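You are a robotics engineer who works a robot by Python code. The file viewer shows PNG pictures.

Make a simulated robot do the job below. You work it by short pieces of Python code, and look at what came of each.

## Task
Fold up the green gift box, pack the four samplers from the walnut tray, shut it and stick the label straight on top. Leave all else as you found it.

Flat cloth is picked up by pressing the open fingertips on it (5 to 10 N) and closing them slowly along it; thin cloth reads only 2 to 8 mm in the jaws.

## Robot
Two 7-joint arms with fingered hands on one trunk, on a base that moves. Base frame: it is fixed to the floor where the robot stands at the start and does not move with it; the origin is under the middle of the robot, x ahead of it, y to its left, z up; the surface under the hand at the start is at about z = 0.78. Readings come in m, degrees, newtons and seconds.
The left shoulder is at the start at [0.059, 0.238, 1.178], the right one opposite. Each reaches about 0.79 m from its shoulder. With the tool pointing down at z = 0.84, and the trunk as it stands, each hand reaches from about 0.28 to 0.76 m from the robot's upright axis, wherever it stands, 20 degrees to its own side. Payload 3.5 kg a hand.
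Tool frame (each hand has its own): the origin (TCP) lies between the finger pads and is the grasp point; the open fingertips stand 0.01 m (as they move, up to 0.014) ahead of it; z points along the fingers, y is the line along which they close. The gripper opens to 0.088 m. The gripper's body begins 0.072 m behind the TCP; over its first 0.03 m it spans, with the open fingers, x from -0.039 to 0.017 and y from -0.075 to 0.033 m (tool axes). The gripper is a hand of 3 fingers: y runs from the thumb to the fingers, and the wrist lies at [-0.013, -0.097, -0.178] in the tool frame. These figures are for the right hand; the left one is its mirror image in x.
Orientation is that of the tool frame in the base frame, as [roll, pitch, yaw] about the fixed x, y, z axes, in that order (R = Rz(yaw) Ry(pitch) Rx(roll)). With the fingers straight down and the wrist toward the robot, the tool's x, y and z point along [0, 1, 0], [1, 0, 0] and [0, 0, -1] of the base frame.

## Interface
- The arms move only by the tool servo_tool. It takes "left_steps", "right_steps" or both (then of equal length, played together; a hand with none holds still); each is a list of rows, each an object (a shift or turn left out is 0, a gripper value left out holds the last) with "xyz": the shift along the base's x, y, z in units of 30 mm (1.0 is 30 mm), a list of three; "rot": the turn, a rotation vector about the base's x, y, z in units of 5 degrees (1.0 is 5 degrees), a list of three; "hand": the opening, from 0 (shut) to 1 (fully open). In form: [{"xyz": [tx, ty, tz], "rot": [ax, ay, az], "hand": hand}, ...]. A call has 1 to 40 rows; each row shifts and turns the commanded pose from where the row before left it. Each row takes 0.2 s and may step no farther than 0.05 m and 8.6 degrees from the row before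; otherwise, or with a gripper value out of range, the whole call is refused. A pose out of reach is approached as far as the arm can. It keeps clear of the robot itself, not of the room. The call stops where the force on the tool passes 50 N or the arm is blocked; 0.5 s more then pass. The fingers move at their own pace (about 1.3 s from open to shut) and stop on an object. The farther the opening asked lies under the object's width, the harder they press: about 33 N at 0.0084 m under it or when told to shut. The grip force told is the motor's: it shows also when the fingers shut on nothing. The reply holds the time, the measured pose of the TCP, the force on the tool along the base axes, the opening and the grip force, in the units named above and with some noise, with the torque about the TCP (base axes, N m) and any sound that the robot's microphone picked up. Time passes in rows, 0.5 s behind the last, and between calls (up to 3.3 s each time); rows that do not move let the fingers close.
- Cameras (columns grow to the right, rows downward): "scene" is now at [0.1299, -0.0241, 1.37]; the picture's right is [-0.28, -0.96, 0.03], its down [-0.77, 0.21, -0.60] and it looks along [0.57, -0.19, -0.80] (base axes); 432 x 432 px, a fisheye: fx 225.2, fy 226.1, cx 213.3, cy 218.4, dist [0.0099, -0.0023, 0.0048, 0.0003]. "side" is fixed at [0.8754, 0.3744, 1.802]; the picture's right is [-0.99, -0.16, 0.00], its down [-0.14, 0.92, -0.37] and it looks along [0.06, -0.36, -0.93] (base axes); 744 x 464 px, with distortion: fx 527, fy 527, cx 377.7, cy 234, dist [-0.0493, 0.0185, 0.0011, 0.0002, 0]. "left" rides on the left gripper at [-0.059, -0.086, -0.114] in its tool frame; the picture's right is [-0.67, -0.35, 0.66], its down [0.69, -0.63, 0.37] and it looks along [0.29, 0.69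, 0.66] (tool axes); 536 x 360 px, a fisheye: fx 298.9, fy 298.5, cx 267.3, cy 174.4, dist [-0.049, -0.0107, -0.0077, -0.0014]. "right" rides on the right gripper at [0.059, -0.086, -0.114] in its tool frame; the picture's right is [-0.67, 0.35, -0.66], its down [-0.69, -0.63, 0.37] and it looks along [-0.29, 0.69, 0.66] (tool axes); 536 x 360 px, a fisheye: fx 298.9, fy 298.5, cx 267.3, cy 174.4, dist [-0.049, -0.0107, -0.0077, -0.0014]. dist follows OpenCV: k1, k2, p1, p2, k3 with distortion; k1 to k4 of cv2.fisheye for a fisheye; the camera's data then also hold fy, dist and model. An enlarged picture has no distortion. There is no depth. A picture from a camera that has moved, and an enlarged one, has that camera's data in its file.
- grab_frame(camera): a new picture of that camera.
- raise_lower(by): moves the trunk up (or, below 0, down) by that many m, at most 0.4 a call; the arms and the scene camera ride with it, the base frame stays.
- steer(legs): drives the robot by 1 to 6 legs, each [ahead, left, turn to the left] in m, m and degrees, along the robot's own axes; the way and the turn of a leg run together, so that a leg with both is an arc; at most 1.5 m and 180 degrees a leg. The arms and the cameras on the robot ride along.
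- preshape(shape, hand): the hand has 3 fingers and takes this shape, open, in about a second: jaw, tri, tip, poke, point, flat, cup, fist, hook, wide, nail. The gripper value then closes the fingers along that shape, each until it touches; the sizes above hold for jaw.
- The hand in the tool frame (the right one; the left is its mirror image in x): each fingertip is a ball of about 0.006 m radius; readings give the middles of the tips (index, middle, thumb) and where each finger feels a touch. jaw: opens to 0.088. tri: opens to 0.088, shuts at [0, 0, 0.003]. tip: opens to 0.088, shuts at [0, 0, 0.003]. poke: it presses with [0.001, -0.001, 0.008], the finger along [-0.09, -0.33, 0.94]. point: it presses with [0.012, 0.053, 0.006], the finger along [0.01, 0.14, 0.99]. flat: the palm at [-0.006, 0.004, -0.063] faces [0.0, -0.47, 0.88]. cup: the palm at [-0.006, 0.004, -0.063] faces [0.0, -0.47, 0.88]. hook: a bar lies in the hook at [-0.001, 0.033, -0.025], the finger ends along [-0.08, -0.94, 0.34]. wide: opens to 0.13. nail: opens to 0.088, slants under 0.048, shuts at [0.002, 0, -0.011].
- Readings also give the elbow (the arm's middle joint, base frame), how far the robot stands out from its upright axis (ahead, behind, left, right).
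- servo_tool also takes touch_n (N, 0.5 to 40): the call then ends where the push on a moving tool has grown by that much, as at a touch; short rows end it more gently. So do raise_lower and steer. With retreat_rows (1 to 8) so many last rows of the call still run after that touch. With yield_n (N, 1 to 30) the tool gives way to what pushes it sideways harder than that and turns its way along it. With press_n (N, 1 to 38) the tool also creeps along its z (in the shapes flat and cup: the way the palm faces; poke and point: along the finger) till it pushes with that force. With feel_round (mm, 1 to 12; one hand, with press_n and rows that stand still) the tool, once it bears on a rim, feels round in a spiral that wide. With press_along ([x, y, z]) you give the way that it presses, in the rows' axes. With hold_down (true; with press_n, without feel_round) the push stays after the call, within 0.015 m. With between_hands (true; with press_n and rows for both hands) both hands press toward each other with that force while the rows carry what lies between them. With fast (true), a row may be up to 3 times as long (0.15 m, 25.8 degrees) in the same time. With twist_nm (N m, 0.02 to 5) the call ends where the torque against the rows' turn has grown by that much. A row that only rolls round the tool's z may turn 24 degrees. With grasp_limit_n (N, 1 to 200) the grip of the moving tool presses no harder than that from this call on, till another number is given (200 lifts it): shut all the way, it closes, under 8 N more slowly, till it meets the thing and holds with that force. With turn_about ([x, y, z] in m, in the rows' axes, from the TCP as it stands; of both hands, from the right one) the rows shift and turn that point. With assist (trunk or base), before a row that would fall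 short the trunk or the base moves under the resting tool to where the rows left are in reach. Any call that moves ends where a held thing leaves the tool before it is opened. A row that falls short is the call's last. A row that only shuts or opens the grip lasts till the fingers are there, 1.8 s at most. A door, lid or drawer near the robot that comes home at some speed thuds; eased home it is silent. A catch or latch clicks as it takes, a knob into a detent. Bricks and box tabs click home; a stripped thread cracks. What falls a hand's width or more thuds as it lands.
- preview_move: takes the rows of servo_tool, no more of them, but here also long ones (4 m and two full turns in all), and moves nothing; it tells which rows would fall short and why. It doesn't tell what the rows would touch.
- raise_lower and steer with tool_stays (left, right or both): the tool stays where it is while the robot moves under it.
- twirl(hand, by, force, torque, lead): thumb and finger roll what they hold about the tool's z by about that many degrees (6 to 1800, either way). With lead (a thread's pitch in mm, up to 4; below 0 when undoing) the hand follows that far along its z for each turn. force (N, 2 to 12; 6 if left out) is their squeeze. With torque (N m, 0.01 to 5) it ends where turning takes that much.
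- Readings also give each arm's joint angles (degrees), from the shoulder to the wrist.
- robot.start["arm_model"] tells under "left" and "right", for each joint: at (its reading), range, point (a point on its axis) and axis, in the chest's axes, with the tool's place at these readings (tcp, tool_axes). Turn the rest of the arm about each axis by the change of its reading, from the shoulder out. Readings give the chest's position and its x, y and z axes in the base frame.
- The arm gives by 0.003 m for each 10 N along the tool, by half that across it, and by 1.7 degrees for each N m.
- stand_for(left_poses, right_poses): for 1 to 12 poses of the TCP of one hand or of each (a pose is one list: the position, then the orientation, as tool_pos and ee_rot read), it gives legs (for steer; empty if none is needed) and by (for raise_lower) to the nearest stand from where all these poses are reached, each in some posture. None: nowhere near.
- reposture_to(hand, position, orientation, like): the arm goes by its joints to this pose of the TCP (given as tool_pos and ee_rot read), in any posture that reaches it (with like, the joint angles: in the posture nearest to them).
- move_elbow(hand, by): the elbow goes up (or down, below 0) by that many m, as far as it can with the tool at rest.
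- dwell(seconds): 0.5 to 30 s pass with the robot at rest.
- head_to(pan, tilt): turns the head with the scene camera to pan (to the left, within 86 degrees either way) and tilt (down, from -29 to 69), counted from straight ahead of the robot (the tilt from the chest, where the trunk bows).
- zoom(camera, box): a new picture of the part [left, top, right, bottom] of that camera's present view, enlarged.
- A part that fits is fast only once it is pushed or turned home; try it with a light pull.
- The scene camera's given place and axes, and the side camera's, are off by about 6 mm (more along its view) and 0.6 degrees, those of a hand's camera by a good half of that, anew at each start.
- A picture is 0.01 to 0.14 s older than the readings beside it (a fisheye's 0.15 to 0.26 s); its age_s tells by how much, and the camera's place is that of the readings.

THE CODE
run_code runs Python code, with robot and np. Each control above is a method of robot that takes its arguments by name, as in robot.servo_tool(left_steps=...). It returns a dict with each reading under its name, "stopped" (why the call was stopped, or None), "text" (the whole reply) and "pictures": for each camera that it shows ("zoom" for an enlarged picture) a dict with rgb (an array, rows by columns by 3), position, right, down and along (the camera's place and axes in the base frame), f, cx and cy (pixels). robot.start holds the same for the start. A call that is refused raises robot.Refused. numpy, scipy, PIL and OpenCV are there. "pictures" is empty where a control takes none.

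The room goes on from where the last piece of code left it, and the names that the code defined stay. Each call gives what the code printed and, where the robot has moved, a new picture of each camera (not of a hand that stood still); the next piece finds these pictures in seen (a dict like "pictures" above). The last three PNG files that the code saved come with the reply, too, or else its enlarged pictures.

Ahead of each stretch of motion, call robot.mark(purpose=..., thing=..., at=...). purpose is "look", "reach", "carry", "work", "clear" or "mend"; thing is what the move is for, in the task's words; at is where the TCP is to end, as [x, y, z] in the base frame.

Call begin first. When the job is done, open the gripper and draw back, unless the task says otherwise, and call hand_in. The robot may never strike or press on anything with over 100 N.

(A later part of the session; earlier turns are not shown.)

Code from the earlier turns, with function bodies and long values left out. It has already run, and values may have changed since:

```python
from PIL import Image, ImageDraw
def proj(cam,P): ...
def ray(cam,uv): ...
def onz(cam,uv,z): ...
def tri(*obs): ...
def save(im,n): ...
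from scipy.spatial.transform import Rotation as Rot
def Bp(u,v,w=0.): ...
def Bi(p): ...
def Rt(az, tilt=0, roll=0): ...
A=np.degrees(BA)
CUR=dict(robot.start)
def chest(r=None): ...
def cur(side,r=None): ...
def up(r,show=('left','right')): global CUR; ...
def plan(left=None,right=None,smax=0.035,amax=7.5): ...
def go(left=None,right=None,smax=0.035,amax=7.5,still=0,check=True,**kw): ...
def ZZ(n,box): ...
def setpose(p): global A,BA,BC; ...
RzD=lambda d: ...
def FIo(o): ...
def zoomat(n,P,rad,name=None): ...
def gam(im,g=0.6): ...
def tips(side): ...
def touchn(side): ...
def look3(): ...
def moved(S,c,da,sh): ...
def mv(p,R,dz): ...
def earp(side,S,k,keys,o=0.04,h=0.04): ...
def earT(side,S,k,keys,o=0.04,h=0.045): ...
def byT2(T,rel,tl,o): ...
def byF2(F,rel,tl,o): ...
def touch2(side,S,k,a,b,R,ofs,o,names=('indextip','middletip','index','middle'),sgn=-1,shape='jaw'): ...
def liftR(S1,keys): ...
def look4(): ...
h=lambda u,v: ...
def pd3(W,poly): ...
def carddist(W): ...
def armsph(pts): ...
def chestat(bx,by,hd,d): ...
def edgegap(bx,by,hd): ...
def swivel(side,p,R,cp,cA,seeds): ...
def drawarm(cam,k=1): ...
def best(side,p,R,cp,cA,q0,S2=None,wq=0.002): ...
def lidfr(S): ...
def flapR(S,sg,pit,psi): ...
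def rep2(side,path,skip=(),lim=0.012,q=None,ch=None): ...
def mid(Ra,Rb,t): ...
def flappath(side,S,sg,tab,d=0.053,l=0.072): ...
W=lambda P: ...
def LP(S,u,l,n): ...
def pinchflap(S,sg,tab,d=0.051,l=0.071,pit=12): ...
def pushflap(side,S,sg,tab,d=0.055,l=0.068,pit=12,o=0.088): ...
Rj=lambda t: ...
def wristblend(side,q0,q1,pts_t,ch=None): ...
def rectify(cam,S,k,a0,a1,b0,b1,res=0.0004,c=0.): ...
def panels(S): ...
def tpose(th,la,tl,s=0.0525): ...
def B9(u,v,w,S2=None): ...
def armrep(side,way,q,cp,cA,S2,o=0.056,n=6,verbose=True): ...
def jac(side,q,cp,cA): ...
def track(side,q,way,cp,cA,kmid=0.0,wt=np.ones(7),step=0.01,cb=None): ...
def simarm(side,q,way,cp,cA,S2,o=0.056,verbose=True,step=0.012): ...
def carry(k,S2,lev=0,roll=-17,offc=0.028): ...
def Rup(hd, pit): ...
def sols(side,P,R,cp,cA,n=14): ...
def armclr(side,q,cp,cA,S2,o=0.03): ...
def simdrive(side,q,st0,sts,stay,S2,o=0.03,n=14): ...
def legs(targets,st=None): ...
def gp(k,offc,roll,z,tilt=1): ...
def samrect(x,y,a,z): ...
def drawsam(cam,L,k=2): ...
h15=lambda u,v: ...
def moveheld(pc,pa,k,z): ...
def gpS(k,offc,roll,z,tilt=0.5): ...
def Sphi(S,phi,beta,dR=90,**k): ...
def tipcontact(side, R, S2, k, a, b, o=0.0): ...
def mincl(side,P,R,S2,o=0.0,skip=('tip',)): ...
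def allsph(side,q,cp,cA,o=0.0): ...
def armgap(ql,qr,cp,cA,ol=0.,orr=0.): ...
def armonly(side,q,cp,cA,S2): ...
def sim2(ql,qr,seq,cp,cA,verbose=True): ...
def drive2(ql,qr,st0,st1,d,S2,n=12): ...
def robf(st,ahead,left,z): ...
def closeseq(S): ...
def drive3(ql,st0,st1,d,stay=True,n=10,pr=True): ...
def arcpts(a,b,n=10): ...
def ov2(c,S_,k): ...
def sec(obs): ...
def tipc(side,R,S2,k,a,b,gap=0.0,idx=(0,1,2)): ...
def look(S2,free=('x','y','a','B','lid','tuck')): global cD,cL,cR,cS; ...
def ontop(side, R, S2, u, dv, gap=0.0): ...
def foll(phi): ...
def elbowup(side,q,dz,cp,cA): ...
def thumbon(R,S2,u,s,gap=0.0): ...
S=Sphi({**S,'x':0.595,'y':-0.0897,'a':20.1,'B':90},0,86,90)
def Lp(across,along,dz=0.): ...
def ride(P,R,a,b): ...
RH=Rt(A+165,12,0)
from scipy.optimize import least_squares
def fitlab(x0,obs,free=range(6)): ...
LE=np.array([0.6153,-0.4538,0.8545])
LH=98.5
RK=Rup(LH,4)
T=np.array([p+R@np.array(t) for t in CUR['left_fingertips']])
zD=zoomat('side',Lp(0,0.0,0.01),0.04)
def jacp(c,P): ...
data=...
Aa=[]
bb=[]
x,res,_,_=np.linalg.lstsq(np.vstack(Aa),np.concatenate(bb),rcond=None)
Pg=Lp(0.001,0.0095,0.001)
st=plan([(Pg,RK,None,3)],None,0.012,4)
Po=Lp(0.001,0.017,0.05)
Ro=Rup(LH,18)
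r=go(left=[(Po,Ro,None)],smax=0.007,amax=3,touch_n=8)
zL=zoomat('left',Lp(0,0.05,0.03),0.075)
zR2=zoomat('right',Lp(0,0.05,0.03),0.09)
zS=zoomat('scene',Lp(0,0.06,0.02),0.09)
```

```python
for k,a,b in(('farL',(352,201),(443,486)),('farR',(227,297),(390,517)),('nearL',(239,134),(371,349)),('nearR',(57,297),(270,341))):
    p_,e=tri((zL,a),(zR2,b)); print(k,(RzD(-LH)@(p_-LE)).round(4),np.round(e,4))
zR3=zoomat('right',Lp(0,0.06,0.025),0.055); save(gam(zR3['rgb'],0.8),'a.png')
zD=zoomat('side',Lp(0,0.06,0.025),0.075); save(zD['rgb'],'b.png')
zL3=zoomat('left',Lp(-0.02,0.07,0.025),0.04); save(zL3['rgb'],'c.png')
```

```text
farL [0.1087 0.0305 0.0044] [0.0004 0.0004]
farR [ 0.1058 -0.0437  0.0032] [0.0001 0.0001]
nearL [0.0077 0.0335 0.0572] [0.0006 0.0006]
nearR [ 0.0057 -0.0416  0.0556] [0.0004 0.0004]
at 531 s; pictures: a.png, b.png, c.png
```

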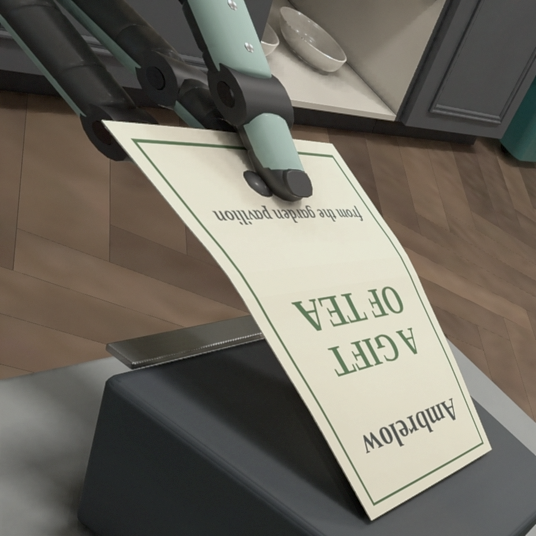

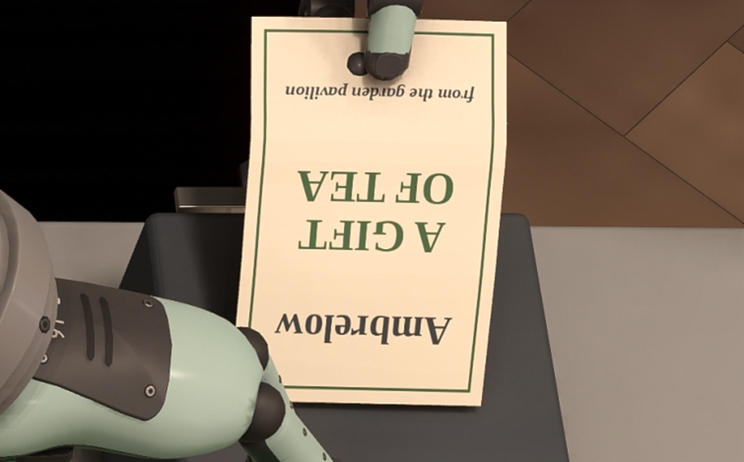

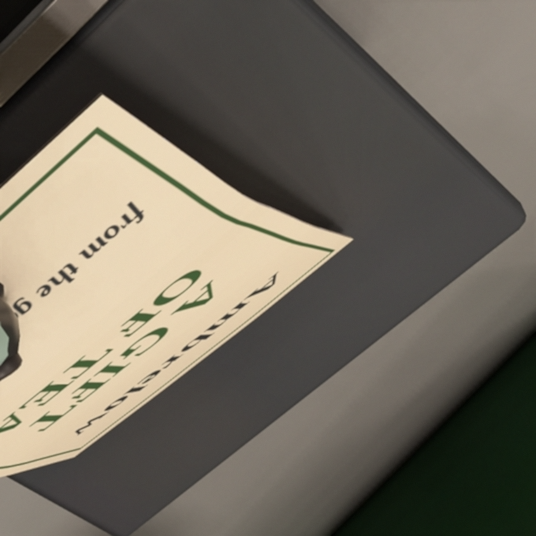

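```python
zB=zoomat('side',Bp(0,0,0.08),0.15); 
im=np.array(Image.fromarray(gam(zB['rgb'],0.7)).resize((1488,924),Image.LANCZOS)); save(im,'a.png')
print(zB['rgb'].shape)
print((proj(zB,[Bp(-0.11,-0.074,0.0805),Bp(0.11,-0.074,0.0805),Bp(0.11,0.078,0.0805),Bp(-0.11,0.078,0.0805)])*2+0.5).round(0))
zS=zoomat('scene',Bp(0,0,0.07),0.16); save(np.array(Image.fromarray(gam(zS['rgb'],0.7)).resize((864,864),Image.LANCZOS)),'b.png')
print((proj(zS,[Bp(-0.11,-0.074,0.0805),Bp(0.11,-0.074,0.0805),Bp(0.11,0.078,0.0805),Bp(-0.11,0.078,0.0805)])*2+0.5).round(0))
print(S)
```

```text
(462, 744, 3)
[[ 996.  198.]
 [ 334.  322.]
 [ 475.  770.]
 [1171.  632.]]
[[309. 650.]
 [774. 548.]
 [658. 378.]
 [227. 453.]]
{'x': 0.595, 'y': -0.0897, 'a': 20.1, 'B': 90, 'lid': 90, 'tuck': 86, 'rx': 0, 'ry': 0, 'z': 0, 'F': 87.37720511376807, 'eFL': 90, 'oL': 90, 'eBL': 90, 'iL': 180, 'kL': 0, 'eFR': 90, 'eBR': 90, 'oR': 90, 'iR': 180, 'dL': 96.25678286865767, 'dR': 90}
at 531 s; pictures: a.png, b.png
```

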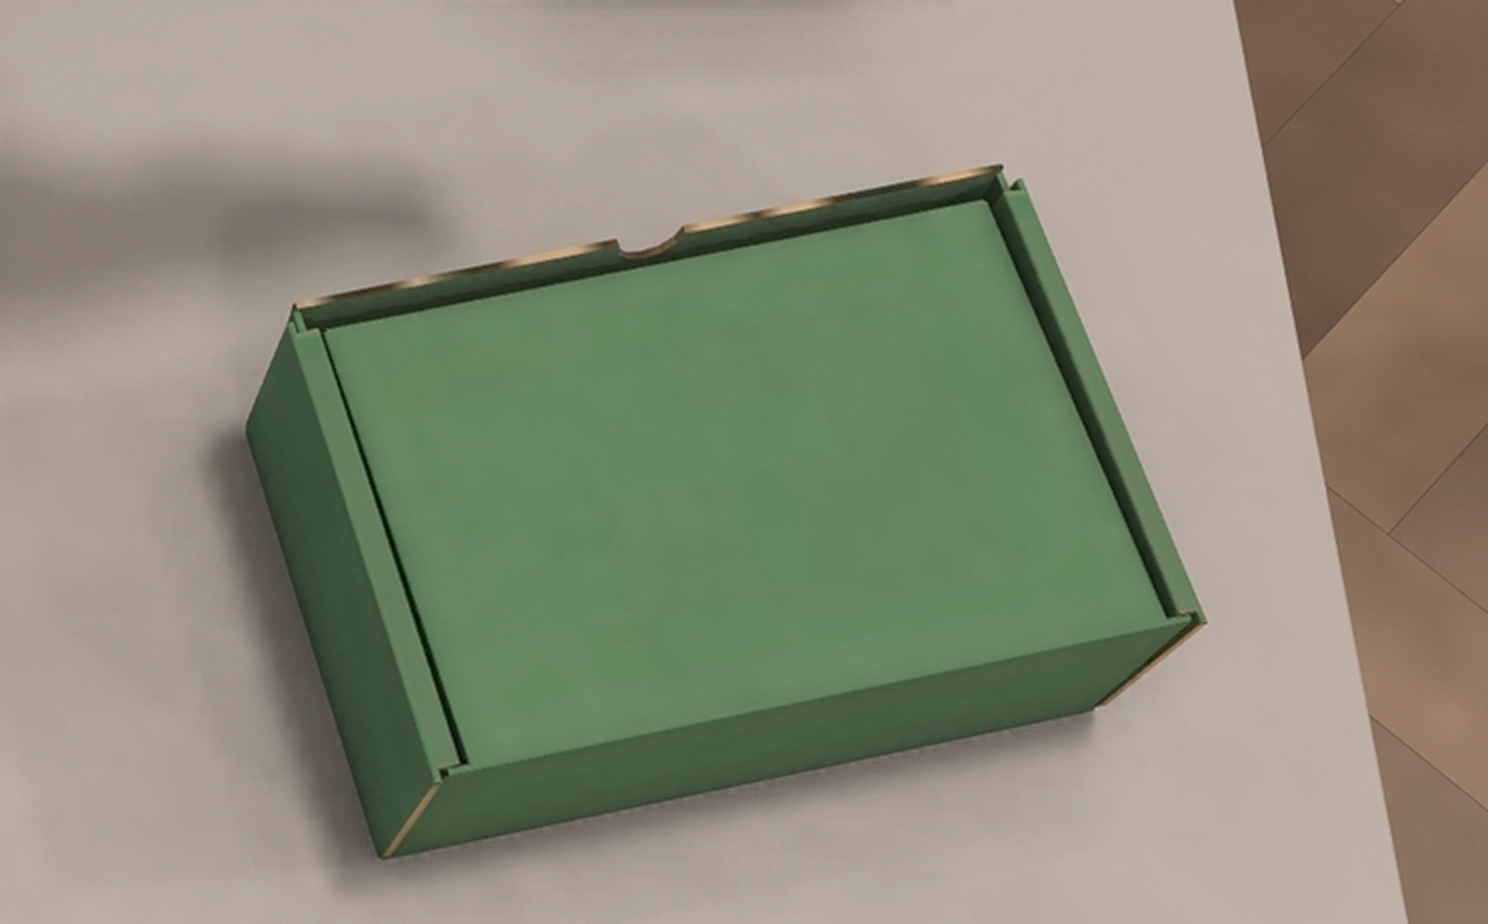

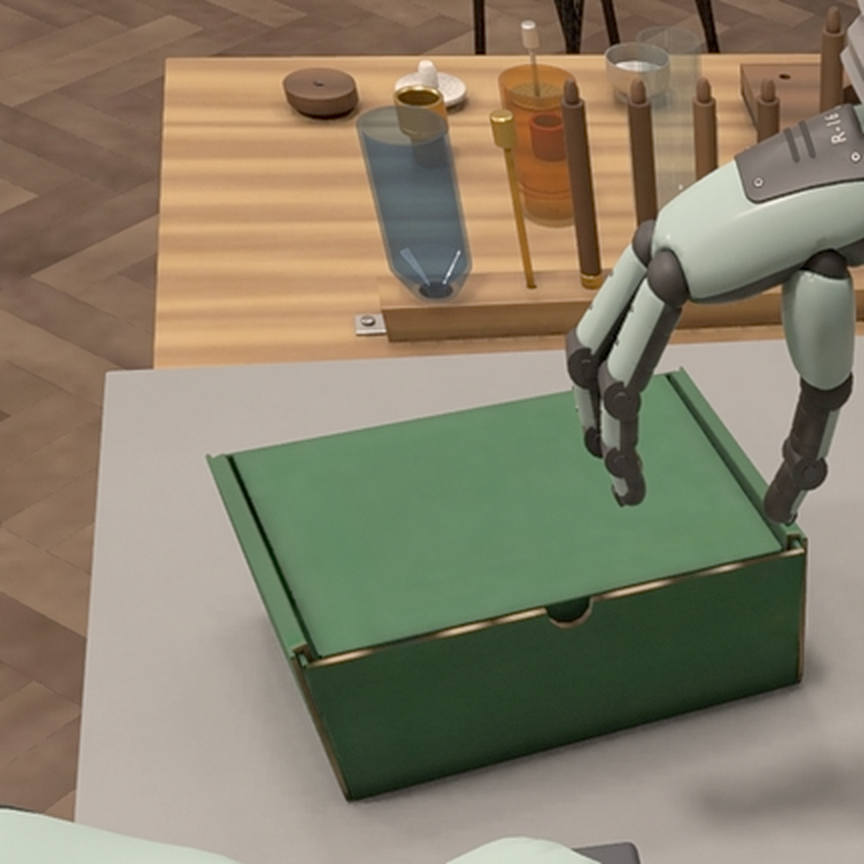

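```python
for zz in (0.8595,0.8615):
    Q4=np.array([onz(zB,h(*p),zz) for p in [(986,199),(327,329),(467,765),(1168,621)]])
    e=[Q4[1]-Q4[0],Q4[2]-Q4[3],Q4[3]-Q4[0],Q4[2]-Q4[1]]
    print(zz,Q4.mean(0).round(4),[round(np.degrees(np.arctan2(d[1],d[0])),2) for d in e],[round(np.linalg.norm(d),4) for d in e]); print(np.array([Bi(q) for q in Q4]).round(4))
Q4=np.array([onz(zS,h(*p),0.8605) for p in [(320,655),(779,549),(668,376),(232,456)]])
e=[Q4[1]-Q4[0],Q4[2]-Q4[3],Q4[3]-Q4[0],Q4[2]-Q4[1]]
print('scene',Q4.mean(0).round(4),[round(np.degrees(np.arctan2(d[1],d[0])),2) for d in e],[round(np.linalg.norm(d),4) for d in e])
```

```text
0.8595 [ 0.5961 -0.0886  0.8595] [np.float64(20.67), np.float64(20.52), np.float64(111.57), np.float64(110.41)] [np.float64(0.2197), np.float64(0.2227), np.float64(0.1491), np.float64(0.1485)]
[[-0.1073 -0.0748  0.0795]
 [ 0.1125 -0.0726  0.0795]
 [ 0.1117  0.0758  0.0795]
 [-0.1111  0.0742  0.0795]]
0.8615 [ 0.5967 -0.0876  0.8615] [np.float64(20.67), np.float64(20.52), np.float64(111.57), np.float64(110.41)] [np.float64(0.2193), np.float64(0.2223), np.float64(0.1488), np.float64(0.1482)]
[[-0.1061 -0.074   0.0815]
 [ 0.1131 -0.0718  0.0815]
 [ 0.1123  0.0764  0.0815]
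 [-0.1099  0.0748  0.0815]]
scene [ 0.5982 -0.089   0.8605] [np.float64(20.92), np.float64(20.91), np.float64(110.85), np.float64(108.61)] [np.float64(0.2184), np.float64(0.2244), np.float64(0.1538), np.float64(0.1539)]
at 531 s; pictures: none, as the robot has not moved
```

```python
setpose([0.596,-0.0893,np.radians(20.6)]); S={**S,'x':0.596,'y':-0.0893,'a':20.6}
g=zR3['rgb'].astype(float).mean(2); pts=[]
for v in range(130,520,12):
    row=g[v]; u0=int(np.interp(v,[121,272,521],[102,228,372])); seg=row[u0-25:u0+25]
    k=np.argmax(seg[2:]-seg[:-2])+1; pts.append((u0-25+k,v))
a_=LE+RzD(LH)@np.array([0.0057,-0.0416,0]); b_=LE+RzD(LH)@np.array([0.1058,-0.0437,0]); n_=np.cross(b_-a_,[0,0,1]); n_/=np.linalg.norm(n_)
Pe=[]
for uv in [(102,121)]+pts+[(372,521)]:
    o,w=ray(zR3,uv); P=o+w*((a_-o)@n_)/(w@n_); Pe.append(RzD(-LH)@(P-LE))
Pe=np.array(Pe); s=np.r_[0,np.cumsum(np.linalg.norm(np.diff(Pe,axis=0),axis=1))]
for i in range(0,len(Pe)-3,2): 
    d=Pe[i+3]-Pe[i]; print(round(s[i],3),Pe[i,[0,2]].round(4),round(np.degrees(np.arctan2(-d[2],d[0])),1))
print(s[-1],Pe[-1].round(4), (RzD(-LH)@(cur('left')[0]-LE)).round(4))
```

```text
0.0 [0.0067 0.0565] -8.5
0.005 [0.0112 0.0551] -6.5
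0.014 [0.0202 0.0574] 55.7
0.022 [0.0218 0.0517] -6.0
0.032 [0.031  0.0538] 15.4
0.038 [0.037  0.0522] 19.1
0.044 [0.0429 0.0502] 58.9
0.053 [0.0449 0.0437] 31.8
0.063 [0.0538 0.0444] 63.3
0.075 [0.0592 0.0409] 60.9
0.087 [0.0648 0.0372] 60.3
0.097 [0.0673 0.0296] 31.8
0.104 [0.0736 0.0258] 35.6
0.114 [0.0832 0.0253] 58.5
0.125 [0.0864 0.0168] 35.6
0.133 [0.0931 0.0119] 35.6
0.14905120141626826 [ 0.1064 -0.0437  0.0029] [ 0.0161 -0.0032  0.0515]
at 531 s; pictures: none, as the robot has not moved
```

```python
pts=[]
for v in range(133,520,14):
    row=g[v]; u0=int(np.interp(v,[121,272,521],[102,228,372])); seg=row[u0-14:u0+20]; th=(seg.max()+seg[:4].mean())/2
    k=np.argmax(seg>th); pts.append((u0-14+k-1+(th-seg[k-1])/(seg[k]-seg[k-1]),v))
Pe=[]
for uv in [(102,121)]+pts+[(372,521)]:
    o,w=ray(zR3,uv); P=o+w*((a_-o)@n_)/(w@n_); Pe.append(RzD(-LH)@(P-LE))
Pe=np.array(Pe); s=np.r_[0,np.cumsum(np.linalg.norm(np.diff(Pe,axis=0),axis=1))]
for i in range(0,len(Pe)-2,2): 
    d=Pe[i+2]-Pe[i]; print(round(s[i],3),Pe[i,[0,2]].round(4),round(np.degrees(np.arctan2(-d[2],d[0])),1))
print(s[-1])
```

```text
0.0 [0.0067 0.0565] 19.5
0.006 [0.0121 0.0546] 16.4
0.012 [0.0184 0.0528] 17.1
0.019 [0.0248 0.0508] 16.7
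0.026 [0.0316 0.0488] 17.1
0.033 [0.0386 0.0466] 24.0
0.041 [0.0452 0.0437] 31.8
0.048 [0.0514 0.0398] 33.9
0.056 [0.0577 0.0355] 31.8
0.064 [0.0646 0.0313] 32.1
0.072 [0.0717 0.0268] 33.5
0.081 [0.0791 0.0219] 35.4
0.09 [0.0866 0.0166] 35.2
0.1 [0.0946 0.0109] 35.5
0.1141925630415263
at 531 s; pictures: none, as the robot has not moved
```

```python
UL=0.0207; VF=0.058; WL_=0.0808   # label axis u, far edge v, lid top
def chain(p):
    th=np.array([p,p+15,p+18.])
    for i in range(20):
        c=np.cos(np.radians(th)); k=15/((0.019*np.cos(np.radians(32))+0.038*np.cos(np.radians(32))+0.019*np.cos(np.radians(35.3))))
        th[1]=p+k*(0.057*c[1]+0.019*c[2]); th[2]=th[1]+k*0.019*c[2]
    L=np.array([0.0275,0.0381,0.0381]); return th,(L*np.cos(np.radians(th))).sum(),(L*np.sin(np.radians(th))).sum()
for p in (17,20,25,30,35,40): print(p,chain(p))
yawg=-1.5
stn=(0.6648,-0.7118,100.2); stb=tuple(CUR['robot x, y, heading'])
Rh=Rup(A+90-yawg,22); Ph=Bp(UL,-0.045,0.17)
Pc_,Rc_=ride(Ph,Rh,stn,stb); print(Pc_)
cp,cA=chest(); ql=np.array(CUR['left_joint angles']); qr=np.array(CUR['right_joint angles'])
pl,Rl=cur('left')
ql1,qr1=sim2(ql,qr,[('up',(pl+[0.002,0.015,0.035],mid(Rl,Rc_,0.2)),None,S),('carry',(Pc_,Rc_),None,S)],cp,cA)
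cpn,cAn=chestat(*stn,0.12)
for tilt,az in((12,165),(4,165),(0,165),(0,180),(0,150)):
    print('tilt',tilt,az); RHx=Rt(A+az,tilt,0); R40=Rup(A+90-yawg,40)
    seq=[('touch',(Bp(UL,VF-0.085,WL_+0.057),Rh),(Bp(0.045,0.045,0.14),mid(RH,RHx,0.5)),S),('lay',(Bp(UL,VF-0.0955,WL_+0.028),R40),(Bp(UL,0.042,WL_+0.03),RHx),S),('press',None,(Bp(UL,0.04,WL_+0.009),RHx),S),
      ('out',(Bp(UL-0.01,-0.11,WL_+0.05),Rup(A+90,35)),None,S),('out2',(Bp(-0.12,-0.12,WL_+0.08),Rup(A+75,35)),None,S),('p2',None,(Bp(UL,0.0,WL_+0.009),RHx),S),('p3',None,(Bp(UL,-0.04,WL_+0.009),RHx),S)]
    sim2(ql1,qr1,seq,cpn,cAn)
```

```text
17 (array([17.        , 31.98728527, 35.61616176]), np.float64(0.089586374515391), np.float64(0.0504105979220784))
20 (array([20.       , 34.5452208, 38.0599532]), np.float64(0.0872223616066752), np.float64(0.0544985117935753))
25 (array([25.        , 38.7566891 , 42.07035156]), np.float64(0.08291677204711287), np.float64(0.06100177775401791))
30 (array([30.        , 42.90896335, 46.00933352]), np.float64(0.07818354433393006), np.float64(0.06710098844734433))
35 (array([35.        , 47.00801798, 49.88426623]), np.float64(0.07305603146475736), np.float64(0.07277832911769137))
40 (array([40.        , 51.05945443, 53.70202176]), np.float64(0.06756720997331715), np.float64(0.07801744835431229))
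[ 0.66670931 -0.31223956  0.95      ]
up      | l [109, 34, -73, 121, 108, -124, -28] e[0.37, -0.54, 1.09] [493, 345, 140, 207] gap 0.17
carry   | l [110, 17, -69, 80, 104, -122, -44] e[0.46, -0.52, 1.08] [373, 281, 146, 221] gap 0.063
tilt 12 165
touch   | l [104, 14, -69, 74, 94, -116, -51] e[0.43, -0.34, 1.06] [306, 128, 157, 200] | r [86, 23, -8, 41, 111, -111, -28] e[0.84, -0.27, 1.0] [136, 130, 187, 167] gap 0.053
lay     | l [102, 11, -64, 63, 108, -117, -59] e[0.43, -0.34, 1.05] [306, 121, 155, 197] | r [82, 20, -9, 44, 107, -107, -29] e[0.84, -0.28, 0.98] [162, 103, 167, 145] gap 0.044
press   | r [80, 20, -9, 45, 106, -106, -31] e[0.84, -0.28, 0.96] [165, 87, 161, 133] gap 0.047
out     | l [105, 17, -69, 86, 114, -121, -39] e[0.41, -0.34, 1.07] [312, 129, 144, 201] gap 0.068
out2    | l [98, 44, -61, 119, 121, -123, -49] e[0.27, -0.38, 1.07] [344, 169, 144, 217] gap 0.181
p2      | r [71, 23, -10, 65, 109, -109, -20] e[0.87, -0.29, 0.92] [141, 85, 164, 90] gap 0.152
p3      | r [64, 25, -11, 80, 112, -110, -12] e[0.9, -0.31, 0.9] [122, 90, 174, 64] gap 0.125
tilt 4 165
touch   | l [104, 14, -69, 74, 94, -116, -51] e[0.43, -0.34, 1.06] [306, 128, 157, 200] | r [88, 23, -10, 39, 109, -113, -27] e[0.84, -0.27, 1.01] [138, 134, 188, 172] gap 0.05
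lay     | l [102, 11, -64, 63, 108, -117, -59] e[0.43, -0.34, 1.05] [306, 121, 155, 197] | r [86, 20, -13, 42, 105, -110, -26] e[0.83, -0.27, 0.99] [170, 114, 169, 162] gap 0.026
press   | r [84, 19, -13, 43, 103, -108, -27] e[0.83, -0.28, 0.98] [178, 99, 162, 149] gap 0.03
out     | l [105, 17, -69, 86, 114, -121, -39] e[0.41, -0.34, 1.07] [312, 129, 144, 201] gap 0.052
out2    | l [98, 44, -61, 119, 121, -123, -49] e[0.27, -0.38, 1.07] [344, 169, 144, 217] gap 0.178
p2      | r [74, 23, -14, 64, 107, -113, -15] e[0.86, -0.29, 0.94] [149, 93, 163, 106] gap 0.148
p3      | r [67, 26, -15, 79, 111, -115, -6] e[0.89, -0.3, 0.91] [127, 96, 173, 80] gap 0.122
tilt 0 165
touch   | l [104, 14, -69, 74, 94, -116, -51] e[0.43, -0.34, 1.06] [306, 128, 157, 200] | r [89, 23, -11, 39, 108, -113, -26] e[0.83, -0.27, 1.01] [138, 136, 189, 173] gap 0.046
lay     | l [102, 11, -64, 63, 108, -117, -59] e[0.43, -0.34, 1.05] [306, 121, 155, 197] | r [88, 19, -15, 40, 103, -111, -24] e[0.82, -0.27, 1.0] [173, 119, 169, 171] gap 0.016
press   | r [85, 19, -16, 41, 102, -109, -26] e[0.82, -0.27, 0.99] [185, 104, 162, 157] gap 0.021
out     | l [105, 17, -69, 86, 114, -121, -39] e[0.41, -0.34, 1.07] [312, 129, 144, 201] gap 0.043
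out2    | l [98, 44, -61, 119, 121, -123, -49] e[0.27, -0.38, 1.07] [344, 169, 144, 217] gap 0.177
p2      | r [76, 23, -16, 63, 106, -115, -13] e[0.86, -0.28, 0.94] [154, 97, 162, 113] gap 0.147
p3      | r [69, 26, -17, 78, 110, -117, -4] e[0.89, -0.3, 0.92] [130, 99, 171, 88] gap 0.12
tilt 0 180
touch   | l [104, 14, -69, 74, 94, -116, -51] e[0.43, -0.34, 1.06] [306, 128, 157, 200] | r [96, 21, -11, 24, 110, -116, -38] e[0.81, -0.27, 1.05] [138, 147, 197, 176] gap 0.024
lay     | l [102, 11, -64, 63, 108, -117, -59] e[0.43, -0.34, 1.05] [306, 121, 155, 197] | r [95, 15, -9, 24, 104, -121, -40] e[0.79, -0.27, 1.04] [192, 124, 173, 200] ERR0.074 gap 0.0
press   | r [95, 15, -8, 20, 101, -117, -45] e[0.79, -0.27, 1.03] [214, 106, 171, 186] ERR0.006 gap 0.004
out     | l [105, 17, -69, 86, 114, -121, -39] e[0.41, -0.34, 1.07] [312, 129, 144, 201] gap 0.008
out2    | l [98, 44, -61, 119, 121, -123, -49] e[0.27, -0.38, 1.07] [344, 169, 144, 217] gap 0.159
p2      | r [80, 15, -4, 50, 108, -132, -22] e[0.82, -0.28, 0.96] [190, 91, 140, 128] gap 0.144
p3      | r [72, 17, -7, 69, 117, -138, -9] e[0.84, -0.3, 0.92] [165, 88, 139, 89] gap 0.118
tilt 0 150
touch   | l [104, 14, -69, 74, 94, -116, -51] e[0.43, -0.34, 1.06] [306, 128, 157, 200] | r [85, 24, -12, 48, 105, -109, -17] e[0.85, -0.27, 0.99] [135, 131, 187, 161] gap 0.052
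lay     | l [102, 11, -64, 63, 108, -117, -59] e[0.43, -0.34, 1.05] [306, 121, 155, 197] | r [82, 22, -17, 55, 96, -104, -7] e[0.84, -0.28, 0.97] [160, 111, 169, 141] gap 0.0
press   | r [79, 21, -18, 56, 95, -102, -9] e[0.84, -0.28, 0.96] [166, 98, 163, 128] gap 0.003
out     | l [105, 17, -69, 86, 114, -121, -39] e[0.41, -0.34, 1.07] [312, 129, 144, 201] gap 0.06
out2    | l [98, 44, -61, 119, 121, -123, -49] e[0.27, -0.38, 1.07] [344, 169, 144, 217] gap 0.172
p2      | r [72, 25, -18, 73, 98, -107, 1] e[0.88, -0.29, 0.93] [139, 97, 167, 98] gap 0.151
p3      | r [66, 28, -19, 86, 101, -109, 9] e[0.9, -0.3, 0.91] [119, 104, 162, 78] gap 0.123
at 531 s; pictures: none, as the robot has not moved
```

```python
robot.mark(purpose='carry',thing='label',at=Bp(UL,VF-0.0955,WL_+0.028).round(4).tolist())
r=go(left=[(pl+[0.008,0.025,0.035],mid(Rl,Rc_,0.25),None),(Pc_,Rc_,None)],smax=0.024,amax=4)
print(r.get('left_touch'))
if r['stopped'] is None:
    print(edgegap(*stn))
    r=up(robot.steer(legs=legs([stn]))); print(CUR['robot x, y, heading'])
```

```text
t 533.2 stopped: None
   left_touch : [[-0.0026, -0.0018, 0.0026], [0.0081, -0.0021, 0.003], [0.0013, -0.0033, 0.0032]]
   left joints allow a turn about the tool's z of : [50.0, -190.0]
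   left [0.6663, -0.3104, 0.9474] box [-0.012  -0.2317  0.1674] rot [-112.1, 0.2, 22.4] F [-0.1, 0.1, -0.7] open 0.0 grip 15.6 q [110.8, 17.1, -69.1, 80.1, 104.6, -122.6, -42.7]
[[-0.0026, -0.0018, 0.0026], [0.0081, -0.0021, 0.003], [0.0013, -0.0033, 0.0032]]
0.04308510558489975
t 535.5 stopped: None
   left_touch : [[-0.0035, -0.0016, 0.0028], [0.0077, -0.002, 0.0026], [-0.0005, -0.0018, 0.0024]]
   left [0.631, -0.1236, 0.9479] box [ 0.0207 -0.0444  0.1679] rot [-112.0, 0.2, 22.3] F [-0.1, -0.2, -0.1] open 0.0 grip 15.1 q [110.8, 17.2, -69.1, 80.2, 104.7, -122.6, -42.7]
   right [0.6586, -0.0359, 0.9504] box [0.0774 0.028  0.1704] rot [168.0, -0.2, -85.1] F [-0.5, 0.4, -0.6] open 0.0448 grip 0.1 q [84.8, 29.2, -8.2, 53.6, 119.2, -118.9, -15.2]
[0.6645, -0.7095, 100.3]
at 536 s; pictures: scene, right, left, side
```

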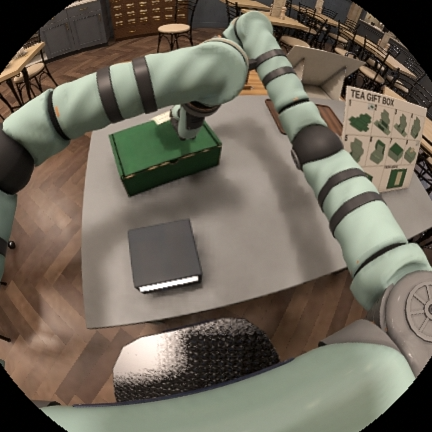

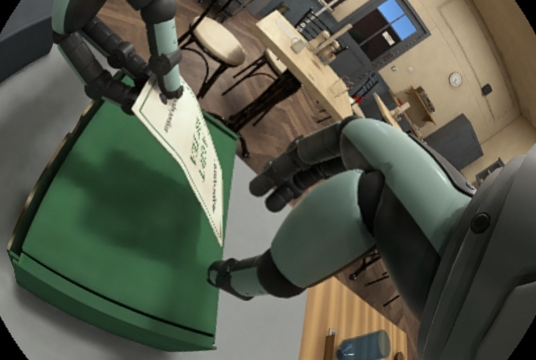

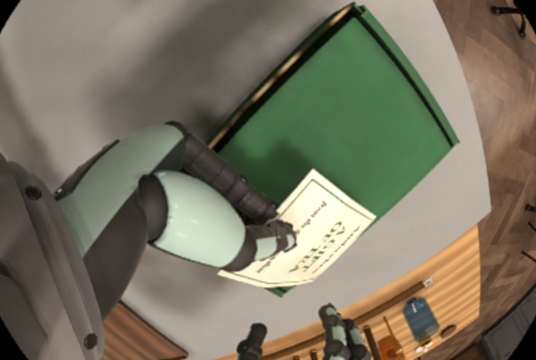

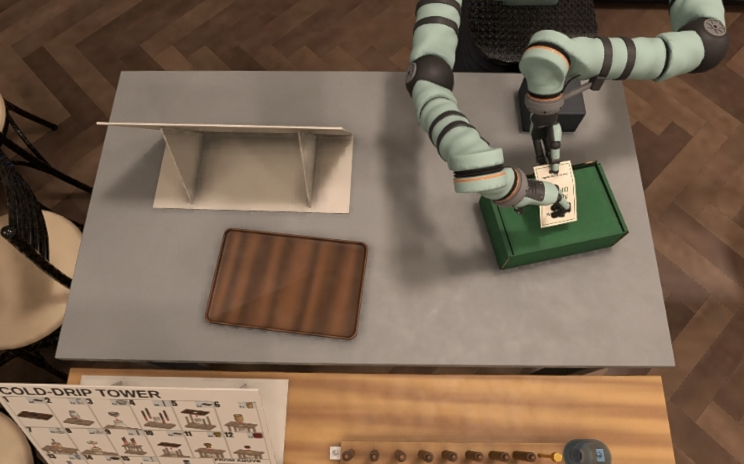

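```python
zD=zoomat('side',Bp(0.0,0,0.10),0.14); save(np.array(Image.fromarray(gam(zD['rgb'],0.8)).resize((1488,924),Image.LANCZOS)),'a.png')
zL=ZZ('left',[190,0,480,310]); save(np.array(Image.fromarray(gam(zL['rgb'],0.8)).resize((1072,1072),Image.LANCZOS)),'b.png')
zR=ZZ('right',[60,50,270,270]); save(np.array(Image.fromarray(gam(zR['rgb'],0.8)).resize((1072,1072),Image.LANCZOS)),'c.png')
print(zD['rgb'].shape,zL['rgb'].shape,zR['rgb'].shape)
```

```text
(462, 744, 3) (536, 536, 3) (536, 536, 3)
at 536 s; pictures: a.png, b.png, c.png
```

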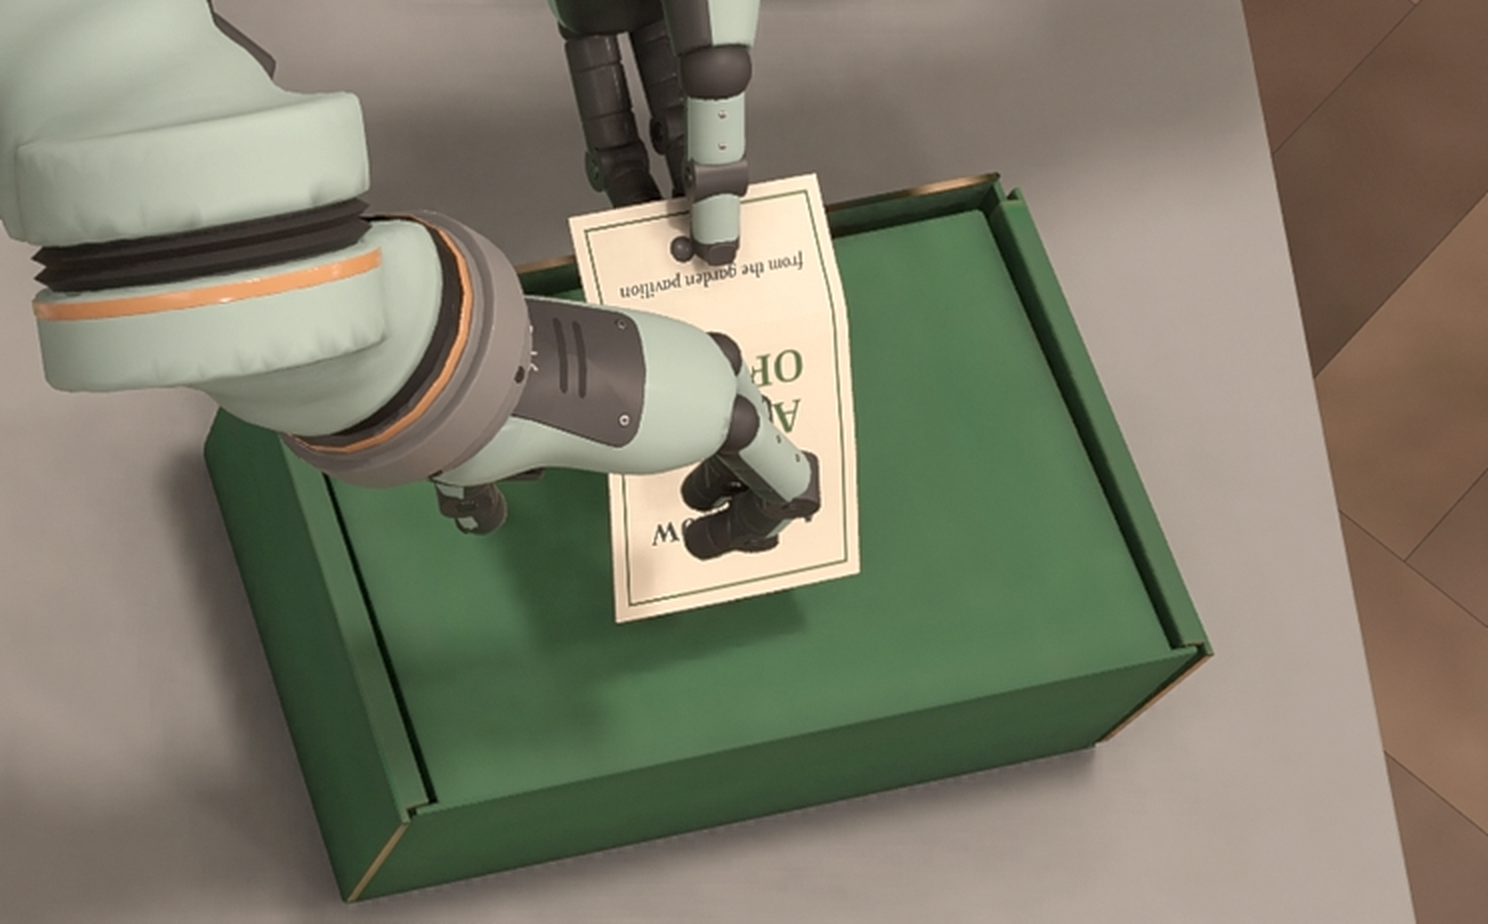

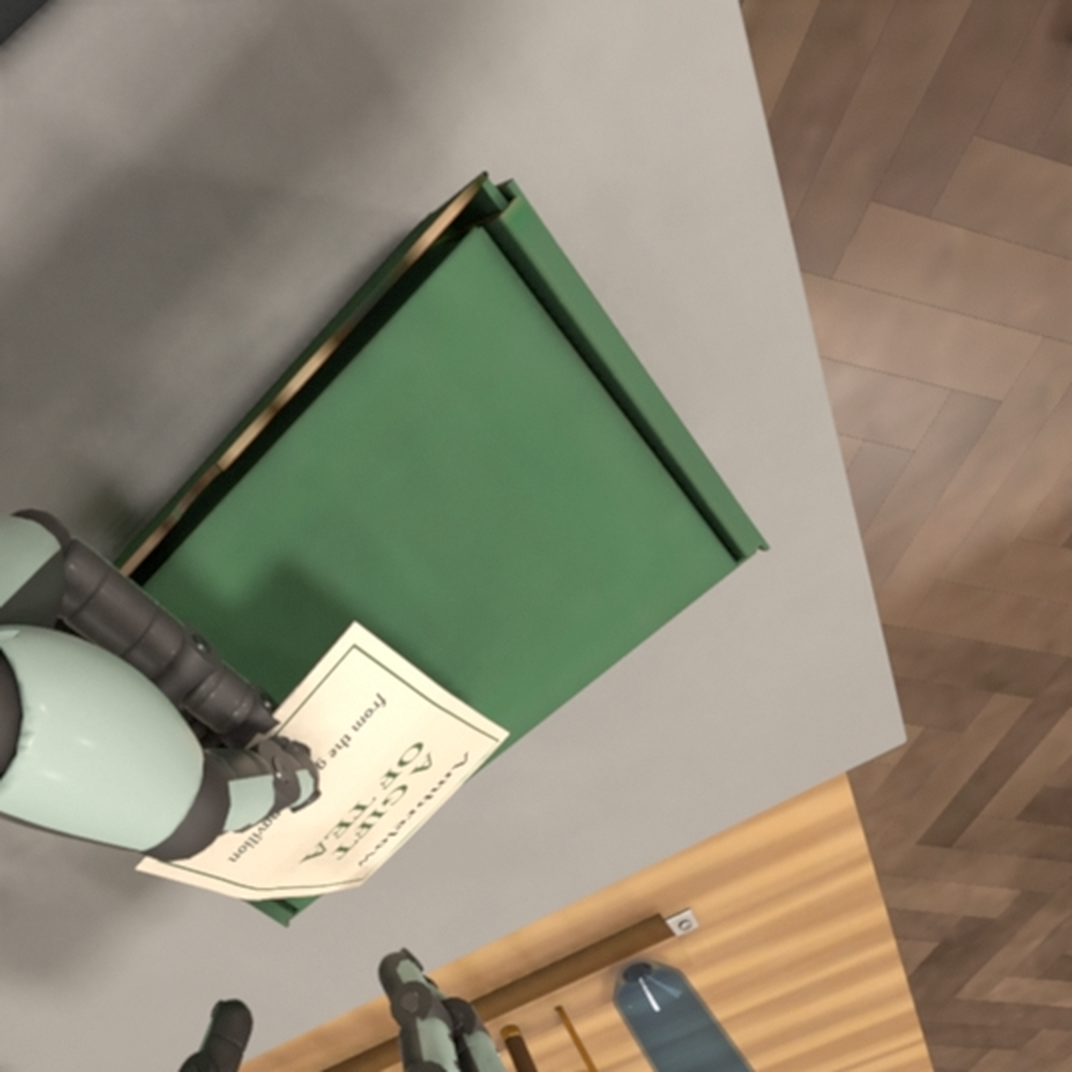

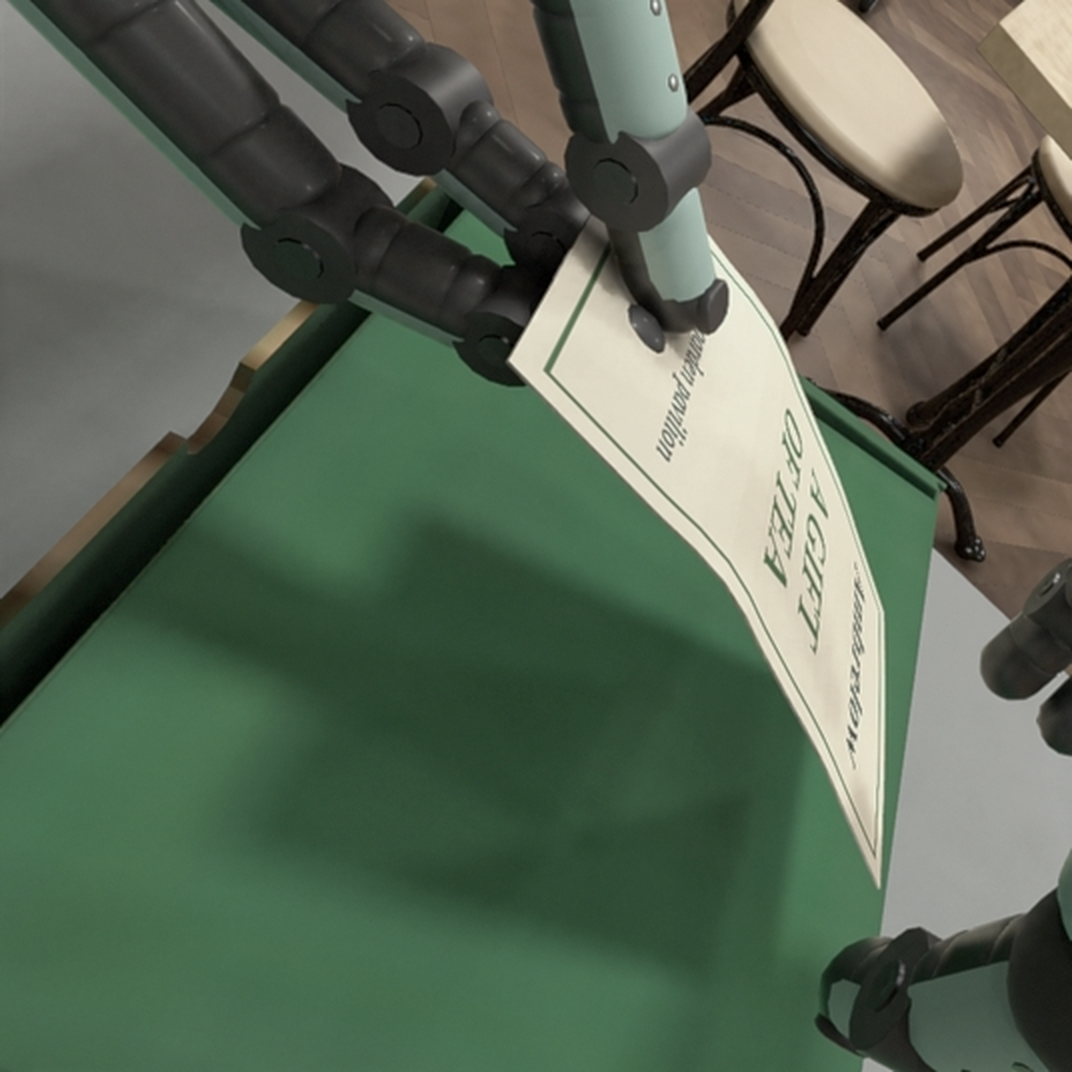

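```python
O={'nearL':[(zD,h(815,173)),(zL,h(355,621))],'nearR':[(zD,h(568,218)),(zL,h(136,866)),(zR,h(508,361))],
'farR':[(zD,h(616,623)),(zL,h(360,885)),(zR,h(880,887))],'farL':[(zD,h(860,573)),(zL,h(510,734)),(zR,h(884,610))],
'lidFL':[(zD,h(983,209)),(zL,h(481,226))],'lidBL':[(zD,h(1172,649)),(zL,h(738,561))],'lidBR':[(zD,h(438,801)),(zL,h(297,912))]}
Pt={}
for k,o in O.items():
    p,e=tri(*o[:2]); Pt[k]=Bi(p); s='%s D+L %s %s'%(k,Bi(p).round(4),np.round(e,4))
    if len(o)==3:
        p,e=tri(o[0],o[2]); s+=' | D+R %s %s'%(Bi(p).round(4),np.round(e,4)); p,e=tri(o[1],o[2]); s+=' | L+R %s %s'%(Bi(p).round(4),np.round(e,4))
    print(s)
ang=lambda d:np.degrees(np.arctan2(d[1],d[0])).round(2)
print('near edge',ang(Pt['nearR']-Pt['nearL']),'far edge',ang(Pt['farR']-Pt['farL']),'axis',ang(Pt['farR']+Pt['farL']-Pt['nearR']-Pt['nearL'])-90,'lid back',ang(Pt['lidBR']-Pt['lidBL']),'lid left',ang(Pt['lidBL']-Pt['lidFL'])-90)
print('far mid',((Pt['farR']+Pt['farL'])/2).round(4),'near mid',((Pt['nearR']+Pt['nearL'])/2).round(4),'TCP',Bi(cur('left')[0]).round(4))
# fit of a three-part label to all views
def labpts(x):
    R=Rot.from_euler('zy',[0,0],degrees=True).as_matrix(); Rz=RzD(A+90+x[3]); Rr_=Rot.from_euler('x',x[4],degrees=True).as_matrix(); Rp=Rot.from_euler('y',x[5],degrees=True).as_matrix()
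    M=Rz@Rp@Rr_; o=Bp(*x[:3]); far=np.array([0.0381,0,0])+0.0381*np.array([np.cos(np.radians(x[6])),0,-np.sin(np.radians(x[6]))])+0.0381*np.array([np.cos(np.radians(x[6]*1.23)),0,-np.sin(np.radians(x[6]*1.23))])
    w=np.array([0,0.0381,0]); return {'nearL':o+M@w,'nearR':o-M@w,'farL':o+M@(far+w),'farR':o+M@(far-w)}
def fl(cams):
    def res(x):
        P=labpts(x); out=[]
        for k in P:
            for c,uv in O[k]:
                if any(c is d for d in cams):
                    oo,w=ray(c,uv); d=P[k]-oo; out+=list((d-w*(d@w))*1000)
        return out+[(x[6]-14.3)*0.1]
    s=least_squares(res,[0.02,-0.055,0.17,0,0,22,14],x_scale=[0.001]*3+[1]*4); P=labpts(s.x)
    print(s.x.round(4),np.sqrt(np.mean(s.fun**2)).round(2),'far',Bi((P['farL']+P['farR'])/2).round(4),'far dz',round(P['farL'][2]-P['farR'][2],4)); return s.x
fl([zD]);fl([zL]);fl([zD,zL]);xl=fl([zD,zL,zR])
```

```text
nearL D+L [-0.0162 -0.0562  0.1682] [0.001 0.001]
nearR D+L [ 0.0583 -0.0529  0.1768] [0.0003 0.0003] | D+R [ 0.0587 -0.0519  0.1774] [0.0004 0.0004] | L+R [ 0.0587 -0.0522  0.1766] [0.0007 0.0007]
farR D+L [0.0608 0.0462 0.1218] [0. 0.] | D+R [0.0616 0.0468 0.1234] [0.0002 0.0002] | L+R [0.061  0.0472 0.1218] [0.0007 0.0007]
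farL D+L [-0.0143  0.0431  0.1131] [0.0007 0.0007] | D+R [-0.0145  0.0436  0.1138] [0.0002 0.0002] | L+R [-0.0138  0.043   0.1137] [0.0006 0.0006]
lidFL D+L [-0.1091 -0.0748  0.0777] [0.0012 0.0012]
lidBL D+L [-0.1107  0.0746  0.0813] [0. 0.]
lidBR D+L [0.112  0.0748 0.0829] [0.0004 0.0004]
near edge 2.54 far edge 2.36 axis -1.2800000000000011 lid back 0.06 lid left 0.5900000000000034
far mid [0.0233 0.0446 0.1175] near mid [ 0.0211 -0.0545  0.1725] TCP [ 0.0207 -0.0444  0.1679]
[ 0.0201 -0.0546  0.1716  0.0597 -7.0317 18.4789 14.2598] 0.07 far [0.0225 0.0445 0.1166] far dz -0.0088
[ 0.0229 -0.0534  0.1696  0.6741 -6.9268 18.1918 13.9235] 0.05 far [0.0242 0.0462 0.1156] far dz -0.0087
[ 0.0211 -0.0545  0.1723  0.227  -7.1636 18.5911 14.0285] 0.42 far [0.0233 0.0447 0.1175] far dz -0.009
[ 0.0212 -0.0542  0.1724  0.3197 -7.2935 18.1635 14.4561] 0.46 far [0.0233 0.045  0.1178] far dz -0.0092
at 536 s; pictures: none, as the robot has not moved
```

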